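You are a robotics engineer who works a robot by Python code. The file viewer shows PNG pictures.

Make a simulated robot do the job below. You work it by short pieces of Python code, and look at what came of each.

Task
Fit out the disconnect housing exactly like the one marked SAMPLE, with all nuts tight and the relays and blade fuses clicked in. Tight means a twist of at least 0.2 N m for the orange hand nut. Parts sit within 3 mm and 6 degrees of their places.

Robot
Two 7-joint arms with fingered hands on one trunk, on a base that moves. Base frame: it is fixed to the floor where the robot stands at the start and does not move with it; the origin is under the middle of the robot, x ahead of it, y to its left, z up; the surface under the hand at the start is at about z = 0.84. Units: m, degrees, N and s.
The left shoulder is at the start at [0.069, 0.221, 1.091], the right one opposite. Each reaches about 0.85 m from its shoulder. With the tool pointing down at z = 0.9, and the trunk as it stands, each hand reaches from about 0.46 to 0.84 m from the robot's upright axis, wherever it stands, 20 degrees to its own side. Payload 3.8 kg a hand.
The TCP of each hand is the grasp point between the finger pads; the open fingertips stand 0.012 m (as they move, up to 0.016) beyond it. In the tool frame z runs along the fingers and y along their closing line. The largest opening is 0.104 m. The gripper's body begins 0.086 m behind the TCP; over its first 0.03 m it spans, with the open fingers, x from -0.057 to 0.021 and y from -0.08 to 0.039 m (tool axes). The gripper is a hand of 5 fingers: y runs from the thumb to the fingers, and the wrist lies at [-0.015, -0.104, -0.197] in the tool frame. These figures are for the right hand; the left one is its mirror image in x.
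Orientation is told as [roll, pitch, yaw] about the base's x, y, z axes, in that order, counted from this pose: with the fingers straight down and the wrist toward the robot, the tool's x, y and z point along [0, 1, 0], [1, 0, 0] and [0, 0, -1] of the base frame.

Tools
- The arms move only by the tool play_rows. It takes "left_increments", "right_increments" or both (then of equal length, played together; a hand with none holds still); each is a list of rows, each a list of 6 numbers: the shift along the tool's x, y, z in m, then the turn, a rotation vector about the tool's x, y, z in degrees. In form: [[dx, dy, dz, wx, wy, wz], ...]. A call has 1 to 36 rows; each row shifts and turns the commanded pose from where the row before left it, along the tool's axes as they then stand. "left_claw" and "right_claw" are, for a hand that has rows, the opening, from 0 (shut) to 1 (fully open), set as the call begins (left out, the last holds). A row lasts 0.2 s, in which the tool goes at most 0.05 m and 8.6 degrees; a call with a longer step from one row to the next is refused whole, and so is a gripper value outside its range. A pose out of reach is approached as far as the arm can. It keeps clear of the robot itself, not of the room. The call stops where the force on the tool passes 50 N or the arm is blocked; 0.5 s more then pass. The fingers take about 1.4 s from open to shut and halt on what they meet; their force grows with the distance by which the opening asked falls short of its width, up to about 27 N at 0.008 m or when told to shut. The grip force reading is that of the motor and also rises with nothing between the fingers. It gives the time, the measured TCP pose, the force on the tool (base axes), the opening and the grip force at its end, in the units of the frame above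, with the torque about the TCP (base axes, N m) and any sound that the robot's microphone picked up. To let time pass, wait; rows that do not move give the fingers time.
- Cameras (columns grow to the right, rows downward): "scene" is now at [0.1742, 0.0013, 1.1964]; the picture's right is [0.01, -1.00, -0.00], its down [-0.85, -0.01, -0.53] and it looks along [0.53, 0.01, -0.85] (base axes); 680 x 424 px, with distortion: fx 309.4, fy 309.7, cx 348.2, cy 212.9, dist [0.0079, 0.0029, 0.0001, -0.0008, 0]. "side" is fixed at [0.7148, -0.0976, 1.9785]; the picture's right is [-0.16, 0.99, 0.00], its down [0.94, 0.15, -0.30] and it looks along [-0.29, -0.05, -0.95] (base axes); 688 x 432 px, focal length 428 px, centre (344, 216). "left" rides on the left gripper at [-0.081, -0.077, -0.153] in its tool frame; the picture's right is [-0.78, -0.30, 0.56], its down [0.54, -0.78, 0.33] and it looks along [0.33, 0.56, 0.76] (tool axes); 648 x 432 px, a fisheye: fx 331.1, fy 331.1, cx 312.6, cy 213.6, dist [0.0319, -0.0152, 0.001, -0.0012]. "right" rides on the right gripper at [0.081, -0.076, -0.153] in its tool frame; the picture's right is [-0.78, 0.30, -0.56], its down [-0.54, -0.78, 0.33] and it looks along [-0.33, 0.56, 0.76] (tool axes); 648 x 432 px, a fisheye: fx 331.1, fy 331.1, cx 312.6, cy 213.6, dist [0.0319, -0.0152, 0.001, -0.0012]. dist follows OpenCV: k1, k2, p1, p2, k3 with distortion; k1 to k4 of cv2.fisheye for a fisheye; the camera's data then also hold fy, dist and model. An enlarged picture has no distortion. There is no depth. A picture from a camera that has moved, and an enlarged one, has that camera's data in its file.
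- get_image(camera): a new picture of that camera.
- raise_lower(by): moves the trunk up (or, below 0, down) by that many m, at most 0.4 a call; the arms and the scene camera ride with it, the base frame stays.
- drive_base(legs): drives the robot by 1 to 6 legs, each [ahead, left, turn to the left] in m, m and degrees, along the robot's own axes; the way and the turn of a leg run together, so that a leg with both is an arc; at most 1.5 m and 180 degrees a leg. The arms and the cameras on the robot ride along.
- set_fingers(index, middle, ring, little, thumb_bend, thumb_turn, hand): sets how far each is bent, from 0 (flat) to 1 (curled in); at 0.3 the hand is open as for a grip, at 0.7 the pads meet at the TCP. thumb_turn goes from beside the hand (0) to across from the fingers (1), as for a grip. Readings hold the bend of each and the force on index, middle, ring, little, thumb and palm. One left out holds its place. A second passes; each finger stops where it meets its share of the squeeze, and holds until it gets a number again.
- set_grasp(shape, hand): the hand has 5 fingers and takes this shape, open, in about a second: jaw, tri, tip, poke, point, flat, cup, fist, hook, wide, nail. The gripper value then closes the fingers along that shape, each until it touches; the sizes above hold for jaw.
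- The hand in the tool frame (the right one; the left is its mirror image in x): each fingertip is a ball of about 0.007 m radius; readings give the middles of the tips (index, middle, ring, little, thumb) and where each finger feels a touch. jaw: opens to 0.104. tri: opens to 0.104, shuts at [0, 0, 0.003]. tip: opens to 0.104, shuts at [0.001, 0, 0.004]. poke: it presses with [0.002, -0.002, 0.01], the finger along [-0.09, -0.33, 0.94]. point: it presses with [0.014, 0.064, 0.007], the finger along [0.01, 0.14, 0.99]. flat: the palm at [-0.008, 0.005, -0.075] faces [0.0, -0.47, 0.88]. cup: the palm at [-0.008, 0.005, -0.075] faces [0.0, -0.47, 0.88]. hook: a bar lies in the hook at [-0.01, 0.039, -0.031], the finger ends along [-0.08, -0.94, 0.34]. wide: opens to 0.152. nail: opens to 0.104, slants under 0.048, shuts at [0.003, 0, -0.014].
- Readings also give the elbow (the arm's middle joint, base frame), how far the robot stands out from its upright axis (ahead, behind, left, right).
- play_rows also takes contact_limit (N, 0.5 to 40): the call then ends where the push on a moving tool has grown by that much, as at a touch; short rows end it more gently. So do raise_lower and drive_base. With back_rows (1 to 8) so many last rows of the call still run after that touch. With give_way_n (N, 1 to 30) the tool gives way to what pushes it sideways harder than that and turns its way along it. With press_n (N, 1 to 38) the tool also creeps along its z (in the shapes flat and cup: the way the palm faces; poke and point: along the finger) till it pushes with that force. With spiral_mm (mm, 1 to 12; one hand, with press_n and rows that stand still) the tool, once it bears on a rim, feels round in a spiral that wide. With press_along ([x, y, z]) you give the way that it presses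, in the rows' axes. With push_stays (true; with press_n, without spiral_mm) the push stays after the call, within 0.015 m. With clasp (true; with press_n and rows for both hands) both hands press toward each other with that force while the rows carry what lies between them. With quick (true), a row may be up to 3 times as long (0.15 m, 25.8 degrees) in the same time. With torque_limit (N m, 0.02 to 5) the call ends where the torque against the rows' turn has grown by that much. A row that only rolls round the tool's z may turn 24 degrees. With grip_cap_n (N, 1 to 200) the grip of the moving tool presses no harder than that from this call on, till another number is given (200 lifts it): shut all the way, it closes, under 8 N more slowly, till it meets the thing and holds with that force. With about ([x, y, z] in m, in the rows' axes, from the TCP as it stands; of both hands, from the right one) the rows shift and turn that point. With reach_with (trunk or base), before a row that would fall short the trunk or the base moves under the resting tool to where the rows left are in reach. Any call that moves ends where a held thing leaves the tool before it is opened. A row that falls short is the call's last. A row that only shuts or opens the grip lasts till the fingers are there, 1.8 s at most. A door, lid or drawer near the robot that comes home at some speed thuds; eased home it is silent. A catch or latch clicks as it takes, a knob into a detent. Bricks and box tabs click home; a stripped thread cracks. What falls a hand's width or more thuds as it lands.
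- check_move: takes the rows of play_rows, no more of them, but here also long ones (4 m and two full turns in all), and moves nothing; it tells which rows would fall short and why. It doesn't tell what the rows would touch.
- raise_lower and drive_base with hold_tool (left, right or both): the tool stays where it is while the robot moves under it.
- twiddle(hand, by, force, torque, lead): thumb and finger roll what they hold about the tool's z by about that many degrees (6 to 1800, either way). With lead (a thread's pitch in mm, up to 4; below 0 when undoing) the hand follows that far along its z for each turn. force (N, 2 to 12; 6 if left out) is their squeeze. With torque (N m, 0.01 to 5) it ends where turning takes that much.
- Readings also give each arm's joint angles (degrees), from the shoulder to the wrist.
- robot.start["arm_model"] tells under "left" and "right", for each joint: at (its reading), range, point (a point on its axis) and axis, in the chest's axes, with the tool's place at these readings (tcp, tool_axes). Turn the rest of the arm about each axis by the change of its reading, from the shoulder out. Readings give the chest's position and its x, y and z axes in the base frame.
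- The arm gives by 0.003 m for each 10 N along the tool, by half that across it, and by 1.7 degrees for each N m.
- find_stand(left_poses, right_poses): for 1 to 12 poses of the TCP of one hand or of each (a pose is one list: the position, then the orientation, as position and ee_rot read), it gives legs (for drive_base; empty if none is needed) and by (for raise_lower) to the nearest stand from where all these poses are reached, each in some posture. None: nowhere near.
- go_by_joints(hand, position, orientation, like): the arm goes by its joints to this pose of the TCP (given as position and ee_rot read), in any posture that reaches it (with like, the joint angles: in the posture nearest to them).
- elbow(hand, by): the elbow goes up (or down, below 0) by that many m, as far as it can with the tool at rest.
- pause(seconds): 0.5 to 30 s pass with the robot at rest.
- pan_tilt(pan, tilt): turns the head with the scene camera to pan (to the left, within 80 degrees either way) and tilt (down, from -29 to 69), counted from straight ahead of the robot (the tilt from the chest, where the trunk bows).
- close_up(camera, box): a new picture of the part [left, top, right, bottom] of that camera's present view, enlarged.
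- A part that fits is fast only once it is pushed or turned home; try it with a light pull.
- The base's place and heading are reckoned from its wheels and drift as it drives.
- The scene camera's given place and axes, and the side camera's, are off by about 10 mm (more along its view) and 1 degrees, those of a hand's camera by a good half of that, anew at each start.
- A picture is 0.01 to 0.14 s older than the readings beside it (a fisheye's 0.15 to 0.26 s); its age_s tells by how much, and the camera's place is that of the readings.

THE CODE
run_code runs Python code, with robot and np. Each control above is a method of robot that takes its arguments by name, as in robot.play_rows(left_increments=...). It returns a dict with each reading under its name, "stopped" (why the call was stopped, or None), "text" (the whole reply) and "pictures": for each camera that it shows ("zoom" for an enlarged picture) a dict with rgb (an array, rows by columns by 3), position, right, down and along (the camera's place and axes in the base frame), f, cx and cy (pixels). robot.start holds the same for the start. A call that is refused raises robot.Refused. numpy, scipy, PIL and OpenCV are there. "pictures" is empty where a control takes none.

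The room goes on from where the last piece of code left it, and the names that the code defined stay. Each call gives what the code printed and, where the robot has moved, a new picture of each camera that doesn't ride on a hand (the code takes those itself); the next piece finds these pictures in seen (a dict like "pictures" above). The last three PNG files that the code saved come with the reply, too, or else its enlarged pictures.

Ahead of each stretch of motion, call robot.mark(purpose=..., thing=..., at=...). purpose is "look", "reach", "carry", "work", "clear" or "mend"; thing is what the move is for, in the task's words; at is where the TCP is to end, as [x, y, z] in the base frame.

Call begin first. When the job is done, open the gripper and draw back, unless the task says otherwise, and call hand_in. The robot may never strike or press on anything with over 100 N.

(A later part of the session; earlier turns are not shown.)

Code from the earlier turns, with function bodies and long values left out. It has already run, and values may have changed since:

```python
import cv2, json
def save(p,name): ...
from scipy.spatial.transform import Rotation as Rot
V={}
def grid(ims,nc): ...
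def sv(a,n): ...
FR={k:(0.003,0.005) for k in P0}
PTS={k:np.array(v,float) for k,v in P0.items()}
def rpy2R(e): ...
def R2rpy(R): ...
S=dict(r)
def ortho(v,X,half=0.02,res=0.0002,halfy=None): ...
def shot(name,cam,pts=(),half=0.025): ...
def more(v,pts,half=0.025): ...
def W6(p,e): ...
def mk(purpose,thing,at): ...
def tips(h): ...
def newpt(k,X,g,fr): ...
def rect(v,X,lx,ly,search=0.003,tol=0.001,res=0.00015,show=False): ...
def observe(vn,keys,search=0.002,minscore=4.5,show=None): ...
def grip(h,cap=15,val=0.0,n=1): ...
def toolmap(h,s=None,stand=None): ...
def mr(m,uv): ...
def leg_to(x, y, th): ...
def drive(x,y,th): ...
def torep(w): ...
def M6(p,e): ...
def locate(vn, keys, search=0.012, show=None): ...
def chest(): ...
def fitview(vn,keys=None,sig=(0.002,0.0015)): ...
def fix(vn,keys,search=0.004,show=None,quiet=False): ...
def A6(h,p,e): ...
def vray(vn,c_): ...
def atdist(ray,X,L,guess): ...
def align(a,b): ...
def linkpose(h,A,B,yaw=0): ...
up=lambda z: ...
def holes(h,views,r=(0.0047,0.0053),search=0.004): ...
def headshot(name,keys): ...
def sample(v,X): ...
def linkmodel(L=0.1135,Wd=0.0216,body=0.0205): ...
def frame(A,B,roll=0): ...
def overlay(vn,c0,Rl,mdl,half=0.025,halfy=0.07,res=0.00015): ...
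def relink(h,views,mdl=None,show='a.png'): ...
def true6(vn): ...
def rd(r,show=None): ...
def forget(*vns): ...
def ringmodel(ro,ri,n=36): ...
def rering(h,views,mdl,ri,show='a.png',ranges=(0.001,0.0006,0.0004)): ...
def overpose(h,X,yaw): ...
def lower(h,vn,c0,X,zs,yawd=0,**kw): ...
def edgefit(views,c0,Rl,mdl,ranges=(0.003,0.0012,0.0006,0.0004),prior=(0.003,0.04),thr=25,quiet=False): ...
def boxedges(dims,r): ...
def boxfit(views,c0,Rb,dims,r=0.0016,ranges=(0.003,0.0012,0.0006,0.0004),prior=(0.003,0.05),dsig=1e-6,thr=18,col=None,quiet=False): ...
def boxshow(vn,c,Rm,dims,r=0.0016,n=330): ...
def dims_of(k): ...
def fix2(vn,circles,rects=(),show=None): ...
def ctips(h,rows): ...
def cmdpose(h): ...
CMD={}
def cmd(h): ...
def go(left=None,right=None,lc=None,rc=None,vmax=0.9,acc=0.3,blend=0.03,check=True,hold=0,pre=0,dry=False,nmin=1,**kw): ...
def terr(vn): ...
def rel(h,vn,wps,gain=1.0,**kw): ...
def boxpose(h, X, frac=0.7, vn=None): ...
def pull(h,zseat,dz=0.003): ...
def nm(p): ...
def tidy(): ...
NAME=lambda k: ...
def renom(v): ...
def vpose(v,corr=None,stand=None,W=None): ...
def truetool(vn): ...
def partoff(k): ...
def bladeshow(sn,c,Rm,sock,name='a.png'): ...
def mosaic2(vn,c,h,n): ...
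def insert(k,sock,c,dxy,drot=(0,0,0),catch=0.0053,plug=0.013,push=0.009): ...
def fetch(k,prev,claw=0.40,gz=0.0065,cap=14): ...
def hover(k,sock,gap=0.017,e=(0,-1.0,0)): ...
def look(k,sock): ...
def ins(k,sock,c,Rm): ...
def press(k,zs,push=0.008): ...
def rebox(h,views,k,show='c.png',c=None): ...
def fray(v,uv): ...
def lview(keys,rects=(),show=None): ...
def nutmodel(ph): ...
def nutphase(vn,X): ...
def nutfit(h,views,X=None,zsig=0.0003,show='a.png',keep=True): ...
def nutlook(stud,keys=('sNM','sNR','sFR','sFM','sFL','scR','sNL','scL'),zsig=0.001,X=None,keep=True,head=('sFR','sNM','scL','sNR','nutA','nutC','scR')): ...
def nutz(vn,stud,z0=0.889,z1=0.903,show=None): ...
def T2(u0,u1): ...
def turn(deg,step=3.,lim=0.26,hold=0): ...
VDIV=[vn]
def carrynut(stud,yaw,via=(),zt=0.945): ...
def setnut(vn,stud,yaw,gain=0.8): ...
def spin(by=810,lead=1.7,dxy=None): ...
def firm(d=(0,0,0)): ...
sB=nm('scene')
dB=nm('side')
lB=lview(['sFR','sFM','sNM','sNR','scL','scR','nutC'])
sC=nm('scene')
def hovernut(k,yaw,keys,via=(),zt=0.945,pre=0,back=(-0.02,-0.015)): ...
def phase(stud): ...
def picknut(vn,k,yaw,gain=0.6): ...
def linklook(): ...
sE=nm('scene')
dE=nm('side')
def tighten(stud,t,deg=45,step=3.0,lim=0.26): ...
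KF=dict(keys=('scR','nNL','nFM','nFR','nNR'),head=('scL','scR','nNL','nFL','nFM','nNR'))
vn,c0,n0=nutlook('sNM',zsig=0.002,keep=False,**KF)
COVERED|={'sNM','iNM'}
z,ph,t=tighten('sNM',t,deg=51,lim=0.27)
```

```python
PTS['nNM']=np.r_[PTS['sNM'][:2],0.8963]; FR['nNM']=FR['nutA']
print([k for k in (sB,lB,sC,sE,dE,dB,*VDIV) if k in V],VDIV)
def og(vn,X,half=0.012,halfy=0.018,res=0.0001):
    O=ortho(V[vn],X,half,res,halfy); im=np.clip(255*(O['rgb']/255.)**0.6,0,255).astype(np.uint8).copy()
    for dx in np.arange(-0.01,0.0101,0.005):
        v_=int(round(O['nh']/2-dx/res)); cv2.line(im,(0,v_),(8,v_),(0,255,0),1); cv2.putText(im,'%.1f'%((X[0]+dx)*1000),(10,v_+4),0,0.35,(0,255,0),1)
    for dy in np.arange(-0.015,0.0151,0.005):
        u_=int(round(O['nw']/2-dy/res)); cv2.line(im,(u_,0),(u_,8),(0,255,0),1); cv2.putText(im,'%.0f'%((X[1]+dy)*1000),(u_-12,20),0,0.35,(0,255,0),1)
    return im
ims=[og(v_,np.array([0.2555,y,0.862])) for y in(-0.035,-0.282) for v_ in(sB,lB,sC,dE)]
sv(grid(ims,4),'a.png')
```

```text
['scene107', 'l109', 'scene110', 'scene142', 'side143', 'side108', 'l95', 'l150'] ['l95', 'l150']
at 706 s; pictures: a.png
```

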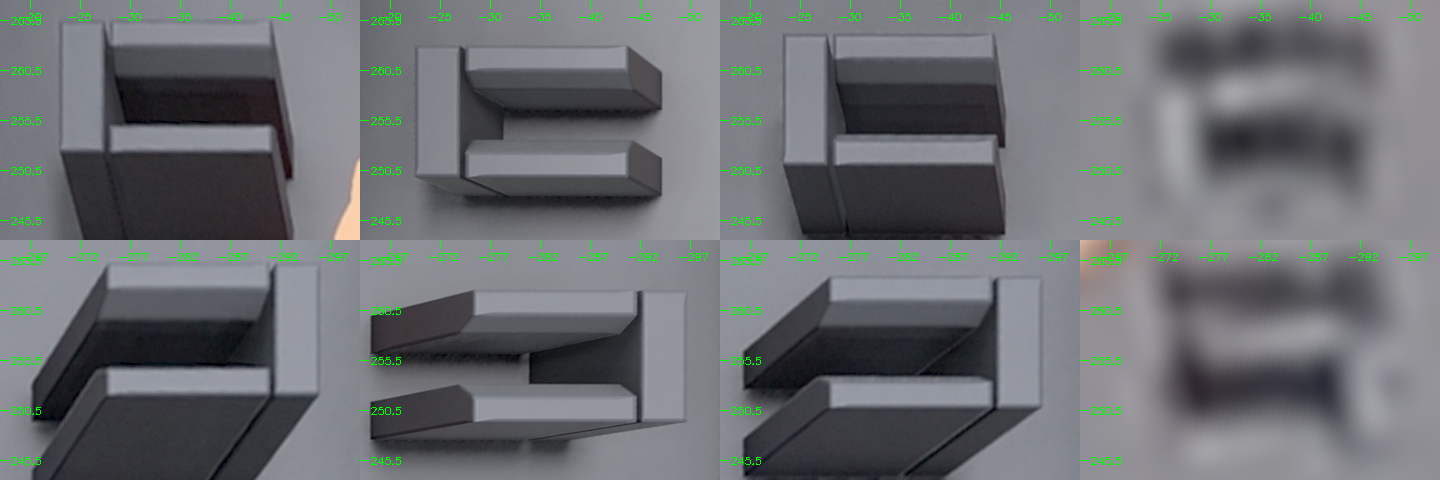

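```python
ims=[og(v_,np.array([0.2555,y,0.8662])) for y in(-0.035,-0.282) for v_ in(sB,lB,sC,sE)]
sv(grid(ims,4),'a.png')
cD,RD,dmD=boxfit([sB,sC,sE,dE,'l95','l150'],np.array([0.5825,0.15,0.8635]),np.eye(3),(0.0033,0.258,0.033),r=0.0003,dsig=0.003,col=(200,175,120),thr=8)
def ovl(vn,c,Rm,dm,X,h=0.025,n=360):
    m=mosaic2(vn,X,h,n); im=m['rgb']
    for ax in range(3):
        o=[i for i in range(3) if i!=ax]
        for s1 in(-1,1):
            for s2 in(-1,1):
                tt=np.arange(-dm[ax]/2,dm[ax]/2+1e-6,0.002); Q=np.zeros((len(tt),3)); Q[:,ax]=tt; Q[:,o[0]]=s1*dm[o[0]]/2; Q[:,o[1]]=s2*dm[o[1]]/2
                for u in m['proj'](c+Q@Rm.T):
                    if np.abs(u).max()<5000: cv2.circle(im,(int(u[0]*16),int(u[1]*16)),12,(0,255,0),-1,cv2.LINE_AA,4)
    return im
sv(grid([ovl(v_,cD,RD,dmD,np.array([0.5825,y,0.868])) for y,vs in((0.27,(sC,sE,dE,'l95')),(0.03,(sC,sE,dE,'l150'))) for v_ in vs],4),'b.png')
```

```text
edges 363 med 0.09 c [0.5826 0.1506 0.8637] rot [-0.   0.1 -0.2] dims [  3.8 259.1  33.2]
at 706 s; pictures: a.png, b.png
```

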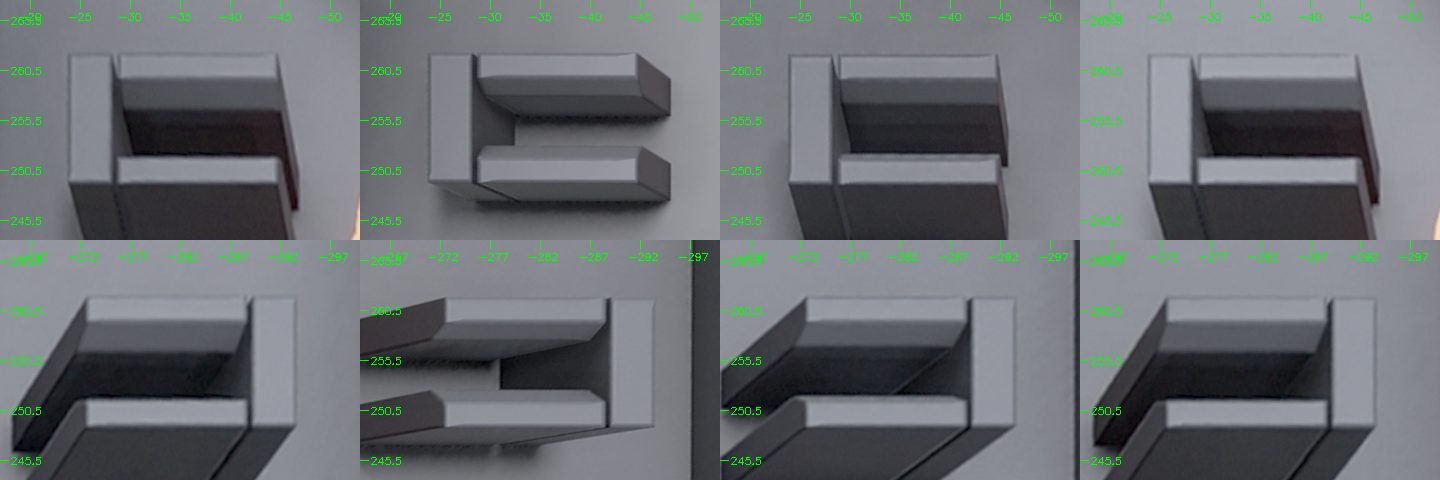

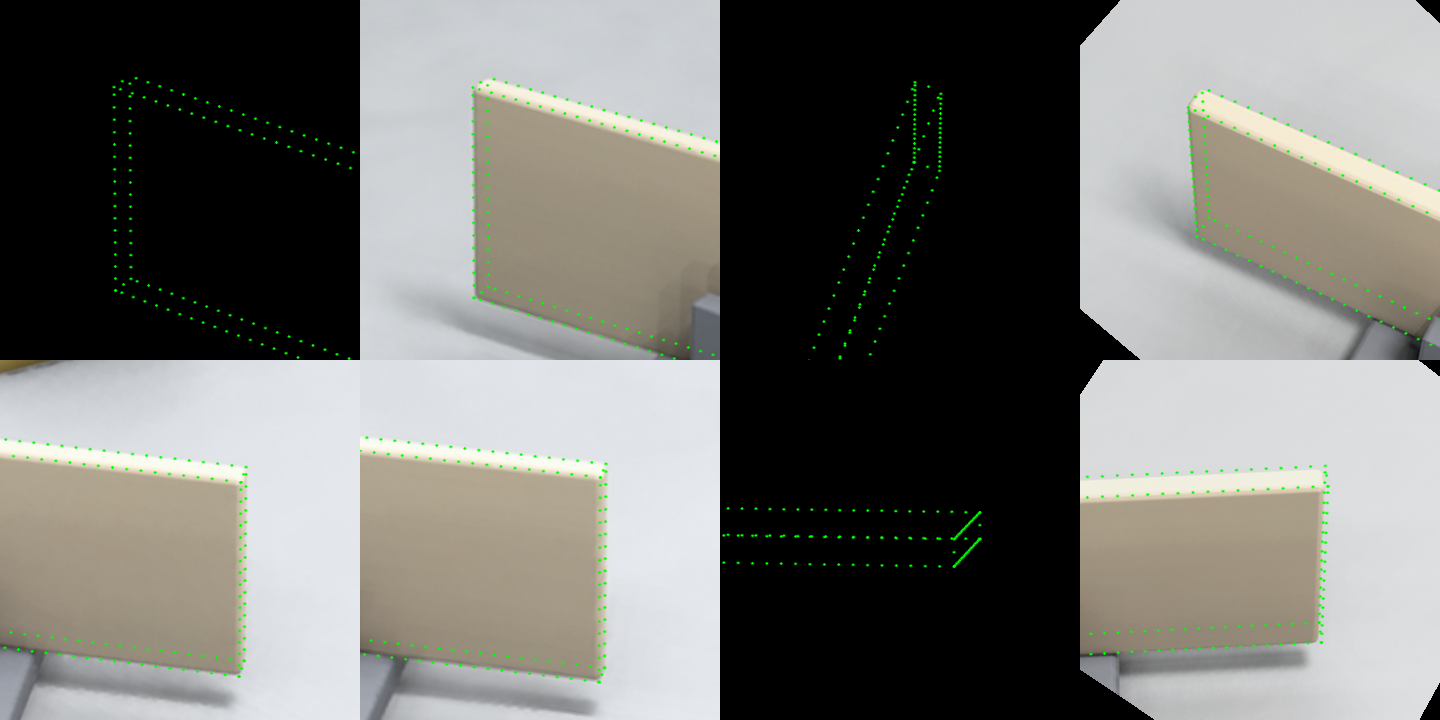

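```python
p=cmd('left').copy(); p1=p.copy(); p1[2]=0.93; p2=M6([0.28,-0.10,0.96],-33)
mk('clear','orange hand nut',p2)
go(left=[p1,p2],lc=0.35,pre=2,blend=0.02)
G=np.array([0.5824,cD[1]-0.045,0.8775]); hov=M6(np.r_[G[:2],0.905],-0.2)
mk('reach','divider',hov)
rd(robot.set_grasp(shape='tri',hand='left')); CMD[(S['t'],'left')]=p2
go(left=[M6([G[0]-0.015,G[1]-0.01,0.945],-0.2),hov],lc=0.24,hold=2,blend=0.03)
vn=nm('l'); shot(vn,'left'); more(V[vn],[[0.5825,0.03,0.87],[0.5825,0.06,0.87],[0.5825,0.09,0.87]],0.03); save(V[vn]['full'],'b.png')
c1,R1,d1=boxfit([vn],cD,RD,dmD,r=0.0003,dsig=1e-6,prior=(0.002,0.002),col=(200,175,120),thr=8); print('apparent - map',(c1-cD)*1000, tips('left'))
print(true6(vn), cmd('left'))
sv(grid([ovl(vn,c1,R1,d1,np.array([0.5825,y,0.868])) for y in(0.03,0.08)],2),'a.png')
```

```text
l t 708.6 [0.2821, -0.1007, 0.9609] [0.0, -0.1, -33.1] F [0.4, 0.5, 0.2] w 0.0364 ff [0.0, 0.0, 0.0, 0.0, 0.0, 0.0] q [112  39 -90 120  72 -68  54] el [0.13 0.29 1.14]
  > left_mean force: [0.21, 0.07, -0.02]
l t 712.7 [0.5853, 0.1054, 0.9039] [0.0, 0.2, -0.1] F [0.6, -0.8, 0.1] w 0.025 ff [0.1, 0.0, 0.0, 0.1, 0.0, 0.0] q [103  23 -90  44  75 -57  26] el [0.16 0.21 1.1 ]
edges 90 med 0.01 c [0.5848 0.1513 0.8626] rot [-0.1  0.  -0. ] dims [  3.8 259.1  33.2]
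apparent - map [ 2.1623  0.7202 -1.1433] [[-0.0092  0.0202  0.0038]
 [ 0.0089  0.0181  0.0042]
 [ 0.0249 -0.0066 -0.0545]
 [ 0.0362 -0.0085 -0.0622]
 [-0.0001 -0.0209  0.0026]]
[0.5819 0.1046 0.9038 0.0432 0.0461 0.0075] [ 0.5854  0.1059  0.905   0.      0.     -0.143 ]
at 713 s; pictures: scene, side, b.png, a.png
```

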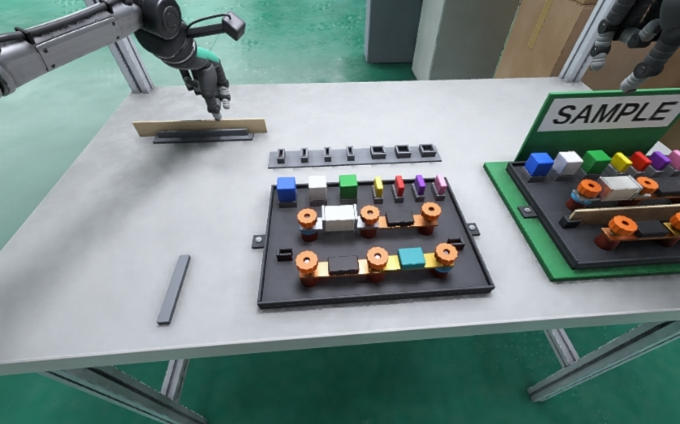

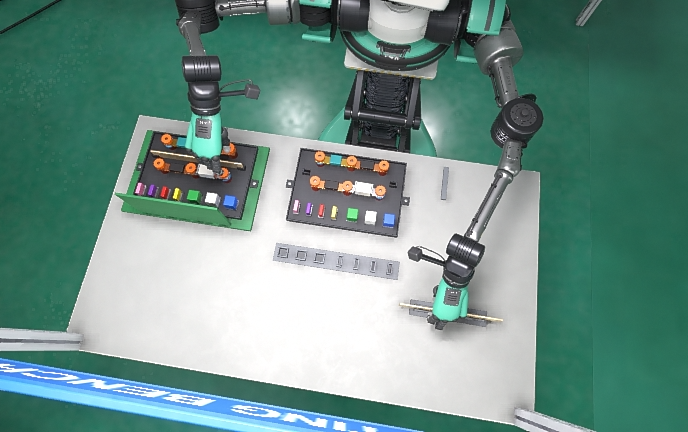

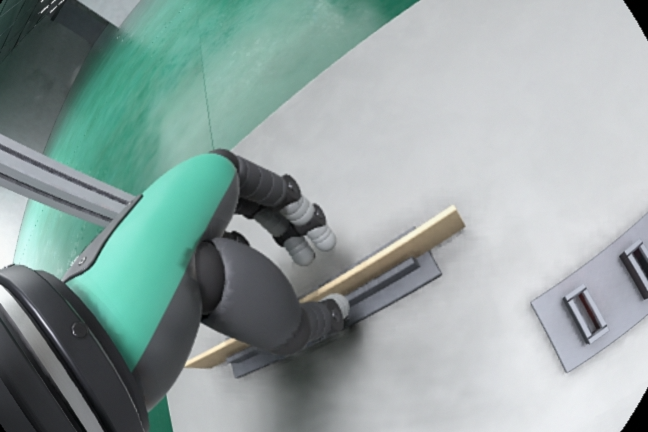

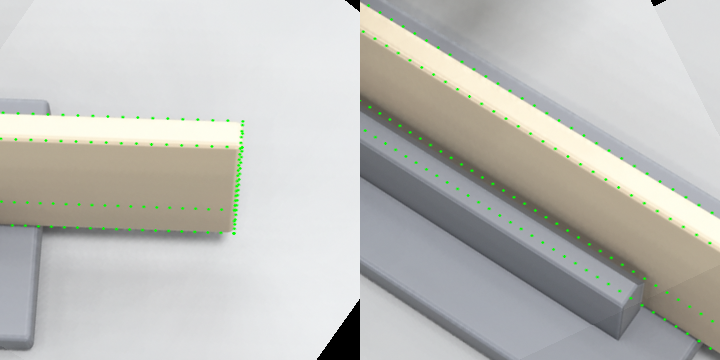

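```python
p=cmd('left').copy(); a=p.copy(); a[:3]+=[0.0027,0.0012,-0.011]; b=a.copy(); b[2]=p[2]-0.0282
mk('reach','divider',b)
go(left=[a,b],vmax=0.3,acc=0.15,blend=0.006)
grip('left',22)
def divlook(c0,R0,head=('scL','scR','nNL','nFL','nFM','nNM','nNR','nFR'),hand=(),ends=True,prior=(0.003,0.03),show='a.png',side=True):
    pts=[c0+R0@np.array([0,y,0.002]) for y in(-0.115,-0.07,0.02,0.07,0.115)]
    vn=nm('l'); shot(vn,'left')
    if hand: fix2(vn,list(hand)); terr(vn)
    more(V[vn],pts[:2],0.032); save(V[vn]['full'],'b.png')
    sn=nm('scene'); headshot(sn,list(head)); more(V[sn],pts,0.032)
    dn=nm('side'); shot(dn,'side',pts,0.032)
    vs=([vn] if hand else [])+[sn]+([dn] if side else [])
    c,Rm,dm=boxfit(vs,c0,R0,dmD,r=0.0003,dsig=1e-6,prior=prior,col=(200,175,120),thr=8)
    if show: sv(grid([ovl(v_,c,Rm,dm,c+Rm@np.array([0,y,0.0]),0.03,360) for y in(0.115,-0.115) for v_ in(vn,sn,dn)],3),show)
    forget(vn,sn); return vn,c,Rm,(vn,sn,dn)
vn,c,Rm,vs=divlook(cD,RD)
```

```text
l t 713.9 [0.5886, 0.1072, 0.8768] [0.0, 0.2, -0.1] F [-0.3, 0.3, 0.6] w 0.025 ff [0.1, 0.0, 0.0, 0.0, 0.0, 0.0] q [100  22 -90  42  74 -54  26] el [0.16 0.21 1.09]
  > left_mean force: [-0.13, -0.11, 0.06]
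  > left_touch: [[-0.0079, 0.0027, 0.0043], [0.0091, 0.0017, 0.0031], -, -, [-0.0003, -0.0014, 0.0024]]
l t 715.4 [0.5886, 0.1073, 0.8771] [0.0, 0.2, 0.0] F [0.3, -0.1, -0.1] w 0.0002 ff [6.7, 6.8, 0.0, 0.1, 13.7, 0.0] q [100  22 -90  42  74 -54  26] el [0.16 0.21 1.09]
[[-0.0082, 0.0054, 0.0041], [0.0085, 0.0078, 0.0029], [0.0005, -0.0069, 0.0037]] 22.2
scene159 n 8 worst 0.21 [ 0.1  0.2 -0. ]
edges 344 med 0.10 c [0.584  0.1508 0.8636] rot [ 0.1  2.  -0.1] dims [  3.8 259.1  33.2]
at 715 s; pictures: scene, side, b.png, a.png
```

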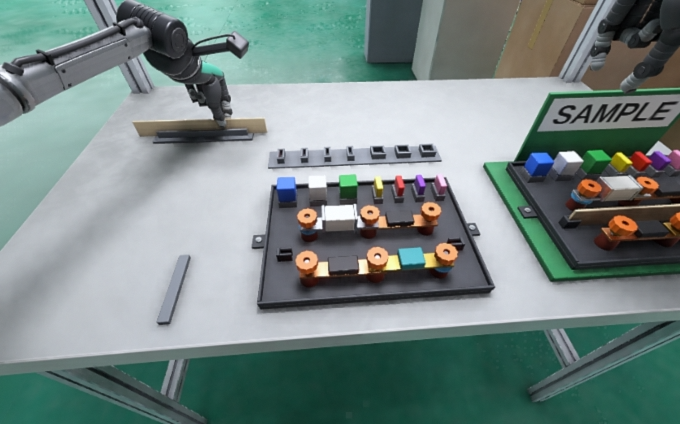

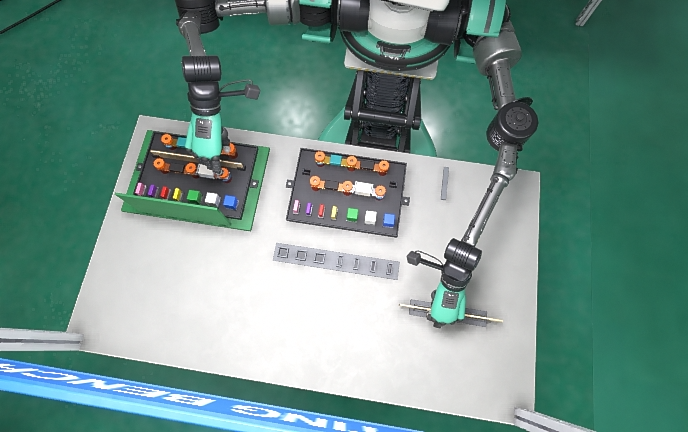

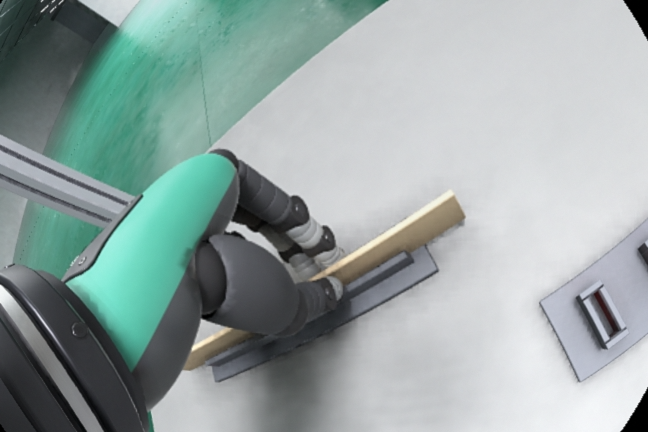

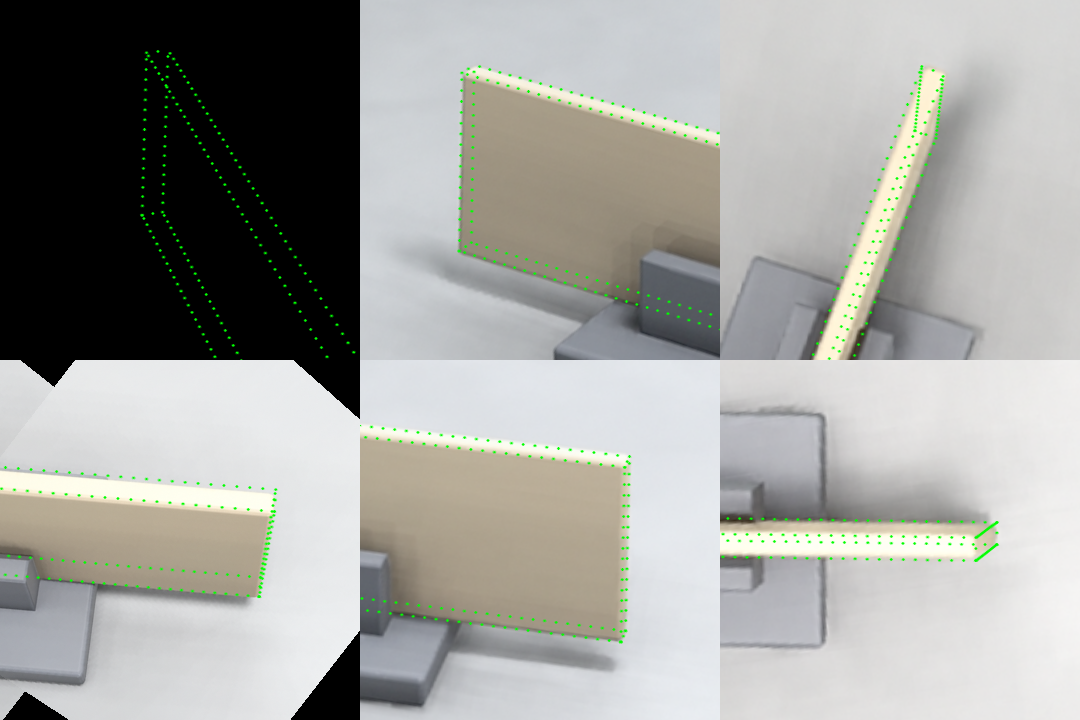

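```python
p=cmd('left').copy(); a=p.copy(); a[0]-=0.0008; a[2]+=0.02; b=a.copy(); b[2]=0.93
mk('carry','divider',[0.2555,-0.2036,0.881])
go(left=[a,b],vmax=0.3,acc=0.12,blend=0.005,hold=1)
vn,c,Rm,vs=divlook(c+[-0.0008,0,0.93-p[2]],Rm)
```

```text
> left_touch: [[-0.0067, 0.002, 0.0038], [0.0129, 0.0005, 0.0031], -, -, [0.0023, -0.0018, 0.0024]]
l t 717.0 [0.588, 0.1069, 0.9293] [-0.1, 0.2, 0.0] F [-1.0, 1.0, -0.8] w 0.001 ff [11.2, 9.6, 0.0, 0.1, 20.8, 0.0] q [106  22 -91  42  78 -58  24] el [0.16 0.21 1.11]
scene162 n 8 worst 0.22 [0. 0. 0.]
edges 465 med 0.10 c [0.5798 0.152  0.9143] rot [-1.   4.4  4.1] dims [  3.8 259.1  33.2]
at 717 s; pictures: scene, side, b.png, a.png
```

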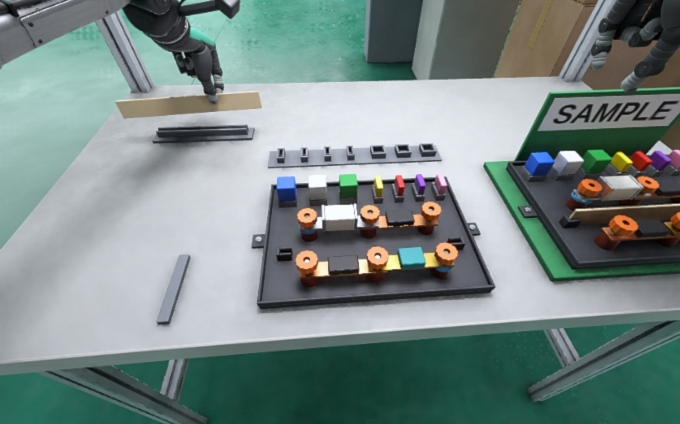

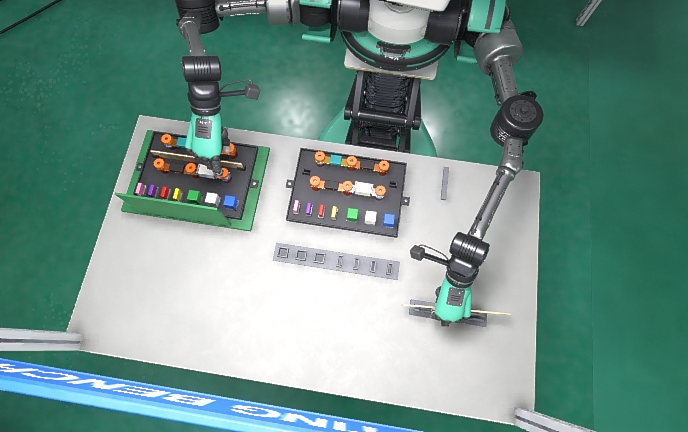

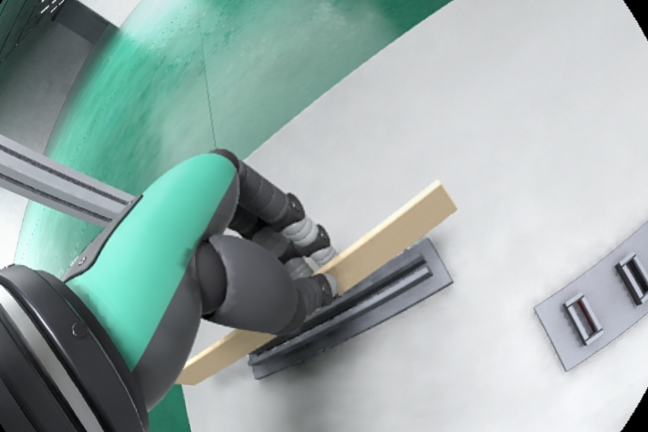

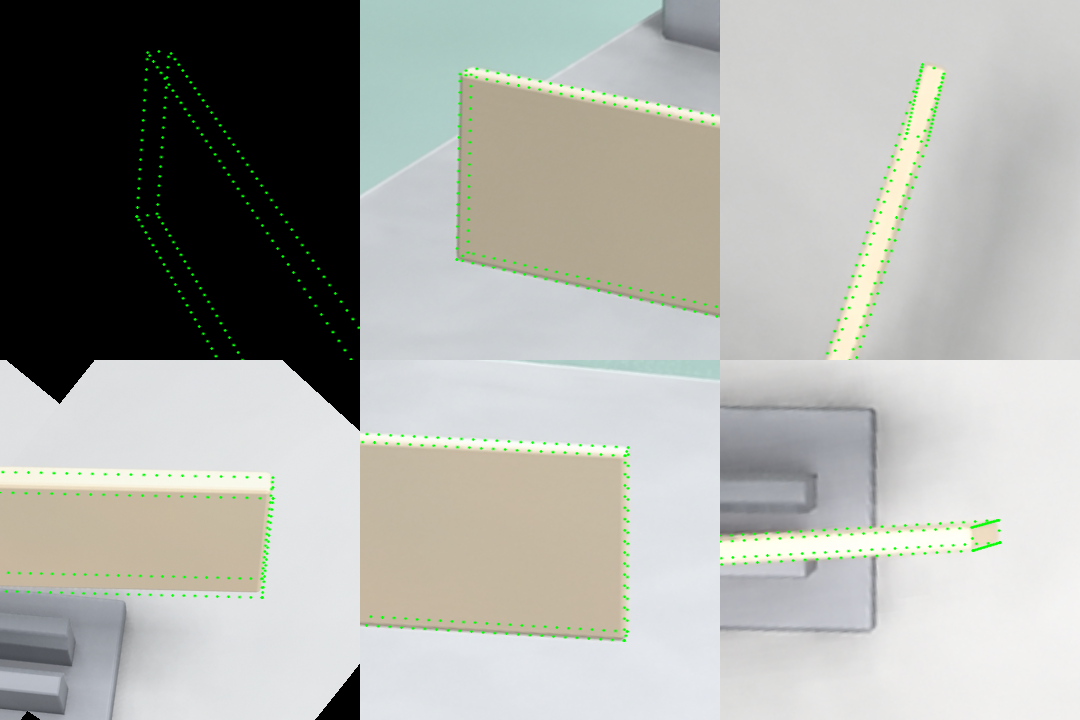

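```python
P,R=truetool(vn); P=P+[-0.0022,-0.0007,0.0011]
HD=[(c-P)@R,R.T@Rm]
SLOT=np.array([0.25555,-0.15865,0.8662])
def divpose(zb,dx=0,dy=0,roll=0):
    Rd=Rot.from_euler('x',roll,degrees=True).as_matrix()@Rot.from_euler('z',-0.05,degrees=True).as_matrix()
    Rt=Rd@HD[1].T; cc=np.array([SLOT[0]+dx,SLOT[1]+dy,zb+dmD[2]/2]); return W6(cc-Rt@HD[0],R2rpy(Rt))
w=divpose(0.898); print(w,HD[0])
w1=divpose(0.925); p=cmd('left').copy(); a=p.copy(); a[:3]+=[-0.03,-0.025,0.025]
e=np.array([-0.0018,-0.0006,0.0008,0,0,0])
mk('carry','divider',w)
go(left=[a,torep(w1)-e,torep(w)-e],vmax=0.7,acc=0.2,blend=0.025,hold=2)
HK=('scR','nFR','nNR','nFM','nNL')
c0=np.array([SLOT[0],SLOT[1],0.898+dmD[2]/2])
vn,c,Rm,vs=divlook(c0,np.eye(3),head=('scL','scR','nNL','nFL','nNM'),hand=HK)
```

```text
[ 0.2534 -0.2053  0.9299  1.2435 -4.3116 -4.2632] [ 0.0464 -0.0025  0.0162]
  > left_mean force: [-0.14, 0.08, -0.58]
  > left_touch: [[-0.007, -0.0004, 0.0031], [0.0102, 0.0022, 0.0033], -, -, [0.0033, -0.0021, 0.0025]]
l t 721.5 [0.2568, -0.2055, 0.9296] [1.2, -4.1, -4.2] F [0.0, 0.3, -0.6] w 0.0 ff [8.9, 10.8, 0.0, 0.1, 19.6, 0.0] q [114   8 -95 109  60 -90  98] el [0.17 0.14 1.16]
l164 n ['scR', 'nFR', 'nNR', 'nNL'] worst 0.08 true-read mm [-0.3 -0.2  0.6] rot [0.08 0.06 0.01] true [ 0.2532 -0.2057  0.9302  1.2721 -4.0343 -4.2552]
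  true-cmd mm [-2. -1.  1.] deg [0.03 0.28 0.01]
scene165 n 3 worst 0.18 [-0.   0.4 -0.1]
edges 98 med 0.25 c [ 0.2551 -0.1576  0.9166] rot [ 0.2  1.  -0.8] dims [  3.8 259.1  33.2]
at 722 s; pictures: scene, side, b.png, a.png
```

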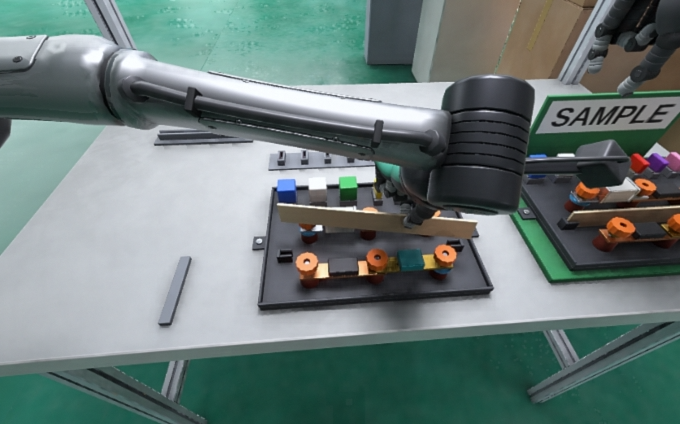

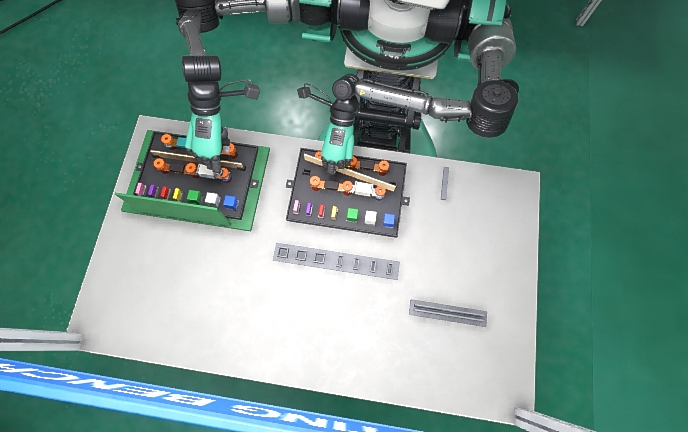

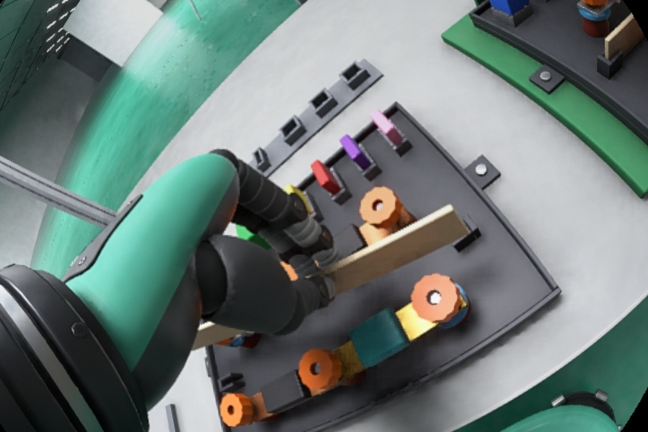

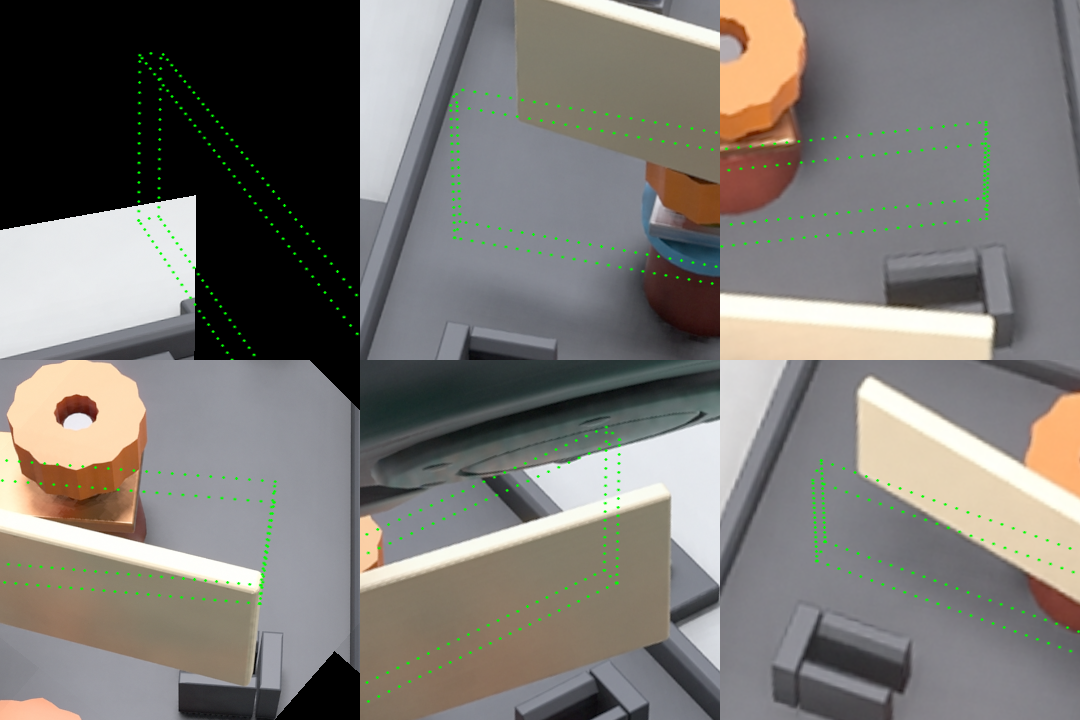

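```python
print(tips('left'),S['left_ft_torque'],S['left_bend'])
P,R=truetool(vs[0]); R0=Rot.from_euler('z',-11,degrees=True).as_matrix(); c0=np.array([P[0]+0.0005,P[1],0.9146])+R0@np.array([0,0.0464,0])
for v_ in vs: more(V[v_],[c0+R0@np.array([0,y,0.0]) for y in(-0.115,-0.07,0.0,0.04,0.08,0.115)],0.035)
c,Rm,dm=boxfit(list(vs),c0,R0,dmD,r=0.0003,ranges=(0.006,0.004,0.002,0.0012,0.0006,0.0004),dsig=1e-6,prior=(0.004,0.06),col=(200,175,120),thr=8)
sv(grid([ovl(v_,c,Rm,dm,c+Rm@np.array([0,y,0.0]),0.04,420) for y in(0.09,-0.105) for v_ in vs],3),'a.png')
print('bottom ends',c+Rm@[0,0.1295,-0.0166],c+Rm@[0,-0.1295,-0.0166])
m=mosaic2(vs[0],P,0.035,600); more(V[vs[0]],[P],0.035); m=mosaic2(vs[0],P,0.035,600); more(V[vs[1]],[P],0.035); m2=mosaic2(vs[1],P,0.035,600); sv(grid([m['rgb'],m2['rgb']],2),'b.png')
```

```text
[[-0.0078  0.0059  0.0027]
 [ 0.0081  0.0071  0.0044]
 [ 0.0254 -0.0032 -0.0662]
 [ 0.0369 -0.006  -0.0696]
 [ 0.0047 -0.0062  0.0022]] [-0.03, 0.0, -0.01] [0.71, 0.7, 1.0, 1.0, 0.7, 1.0]
edges 465 med 0.09 c [ 0.2627 -0.1591  0.9153] rot [ -0.7   1.3 -11.6] dims [  3.8 259.1  33.2]
bottom ends [ 0.2882 -0.0324  0.8968] [ 0.2363 -0.2861  0.9007]
at 722 s; pictures: a.png, b.png
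```

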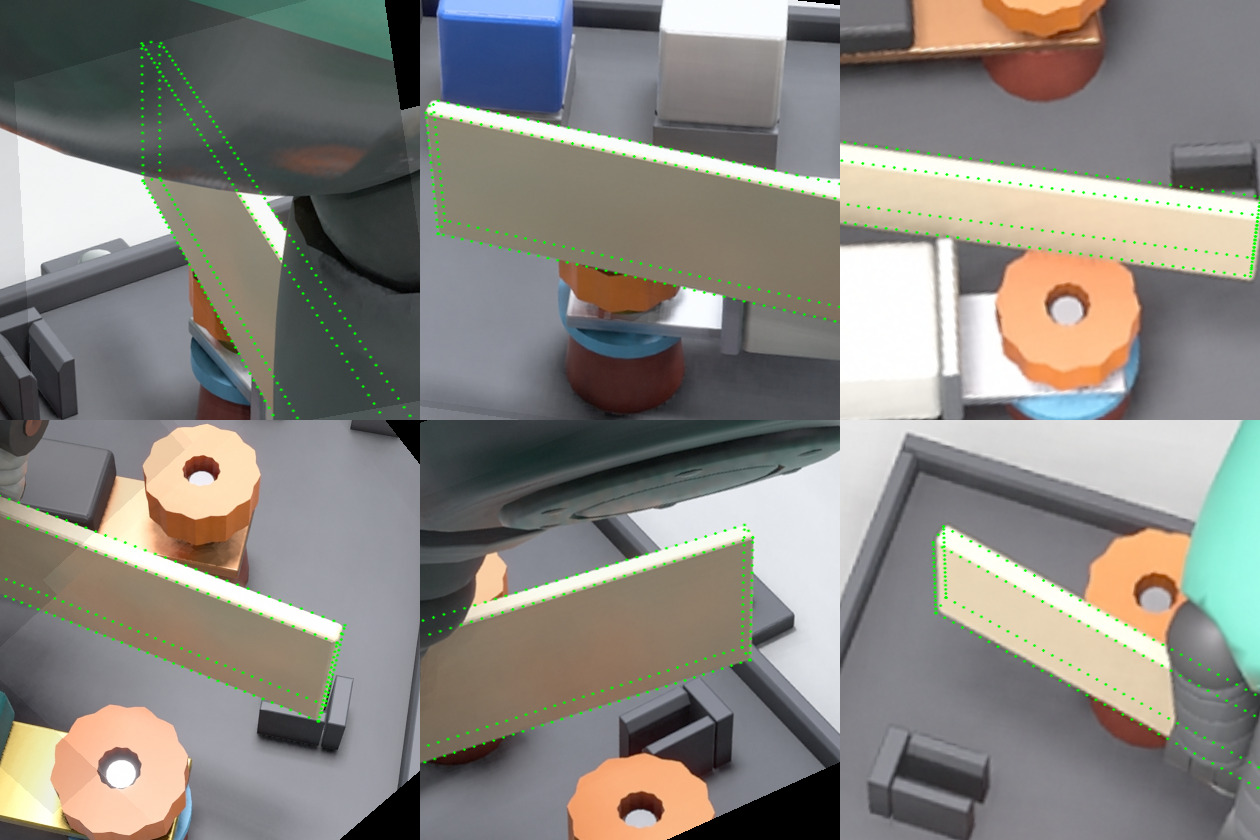

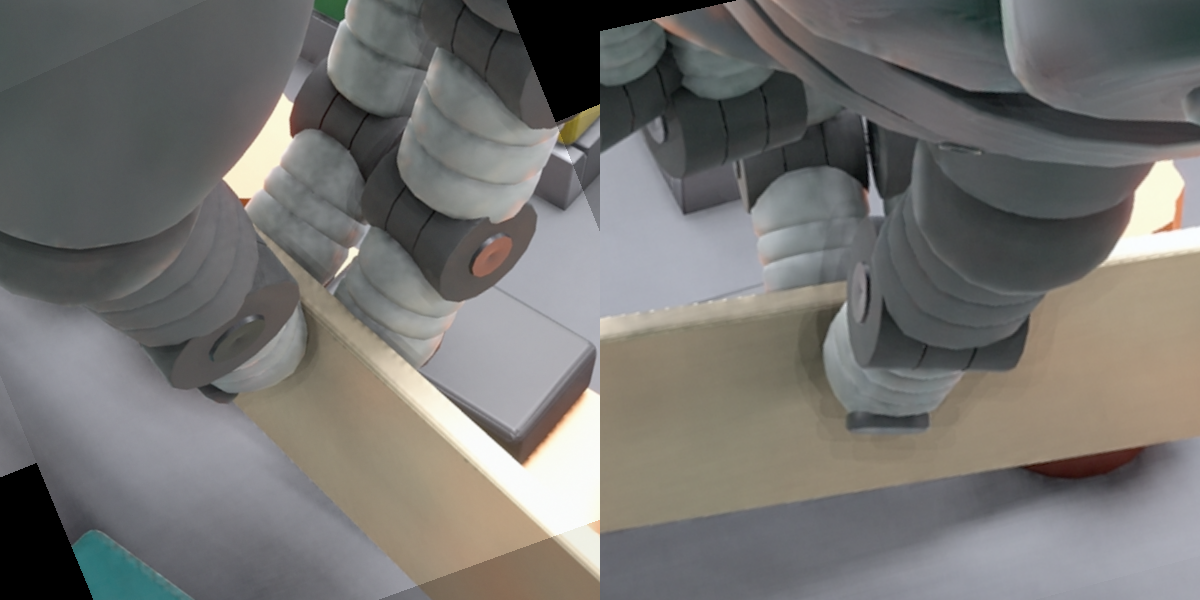

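```python
def setHD(vn,c,Rm):
    global HD; P,R=truetool(vn); HD=[(c-P)@R,R.T@Rm]; print('in hand',(HD[0]*1000).round(1),np.degrees(Rot.from_matrix(rpy2R([0,0,0])@HD[1]).as_rotvec()).round(1))
def ends(c,Rm):
    L_=c+Rm@[0,dmD[1]/2,-dmD[2]/2]; R_=c+Rm@[0,-dmD[1]/2,-dmD[2]/2]
    print('left end dx %.1f gap %.1f z %.4f | right end dx %.1f gap %.1f z %.4f'%((L_[0]-0.2557)*1000,(-0.0283-L_[1])*1000,L_[2],(R_[0]-0.2554)*1000,(R_[1]+0.2890)*1000,R_[2]))
setHD(vs[0],c,Rm)
w1=divpose(0.902); w2=divpose(0.878); print(w2)
mk('carry','divider',w2)
rel('left',vs[0],[w1,w2],gain=0.85,vmax=0.45,acc=0.15,blend=0.003,hold=3)
def divlook2(c0,R0,head=('scL','scR','nNL','nFL','nNM','nNR'),hand=('scR','nFR','nNR','nNL','nNM'),show='a.png'):
    pts=[c0+R0@np.array([0,y,-0.004]) for y in(-0.118,-0.075,0.02,0.07,0.118)]
    vn=nm('l'); shot(vn,'left'); fix2(vn,list(hand)); terr(vn); more(V[vn],pts[:2],0.034); save(V[vn]['full'],'b.png')
    sn=nm('scene'); headshot(sn,list(head)); more(V[sn],pts,0.032)
    dn=nm('side'); shot(dn,'side',pts,0.032); vs=[vn,sn,dn]
    c,Rm,dm=boxfit(vs,c0,R0,dmD,r=0.0003,ranges=(0.005,0.003,0.0012,0.0006,0.0004),dsig=1e-6,prior=(0.003,0.05),col=(200,175,120),thr=8)
    sv(grid([ovl(v_,c,Rm,dm,c+Rm@np.array([0,y,-0.012]),0.026,420) for y in(0.12,-0.12) for v_ in vs],3),show)
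    forget(vn,sn); setHD(vn,c,Rm); ends(c,Rm); return c,Rm,vs
c,Rm,vs=divlook2(np.array([SLOT[0],SLOT[1],0.878+dmD[2]/2]),np.eye(3)); print(tips('left')[[0,1,4]])
```

```text
in hand [46.8  4.9 16.2] [-2.3  5.2 -7.3]
[ 0.2553 -0.2064  0.9087  1.961  -5.3668  7.211 ]
  true-cmd mm [-2. -1.  1.] deg [0.03 0.28 0.01]
  > left_mean force: [0.01, -0.01, -0.54]
  > left_touch: [[-0.0065, 0.0007, 0.0029], [0.0065, 0.0025, 0.0031], -, -, [0.0013, -0.0018, 0.0035]]
l t 723.8 [0.2609, -0.2047, 0.9087] [1.9, -5.4, 7.2] F [0.9, -0.3, 0.2] w 0.0 ff [9.8, 11.2, 0.1, 0.0, 20.9, 0.0] q [114   2 -98 105  60 -96 109] el [0.17 0.11 1.14]
l167 n ['scR', 'nFR', 'nNR', 'nNL', 'nNM'] worst 0.16 true-read mm [-1.4 -1.3 -1. ] rot [-0.01 -0.07  0.  ] true [ 0.2562 -0.2061  0.9077  1.8798 -5.4695  7.1488]
  true-cmd mm [-0.8 -0.5 -0.1] deg [-0.06  0.13 -0.06]
scene168 n 5 worst 0.22 [-0.2  0.5 -0.2]
edges 502 med 0.10 c [ 0.2572 -0.1598  0.8913] rot [-1.9 -0.6  0.7] dims [  3.8 259.1  33.2]
in hand [45.2  5.1 18.5] [-4.1  4.9 -6.4]
left end dx 0.0 gap 2.6 z 0.8704 | right end dx 3.5 gap -0.8 z 0.8790
[[-0.0072  0.0051  0.0028]
 [ 0.0062  0.0073  0.0038]
 [ 0.0024 -0.0062  0.0032]]
at 724 s; pictures: scene, side, b.png, a.png
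```

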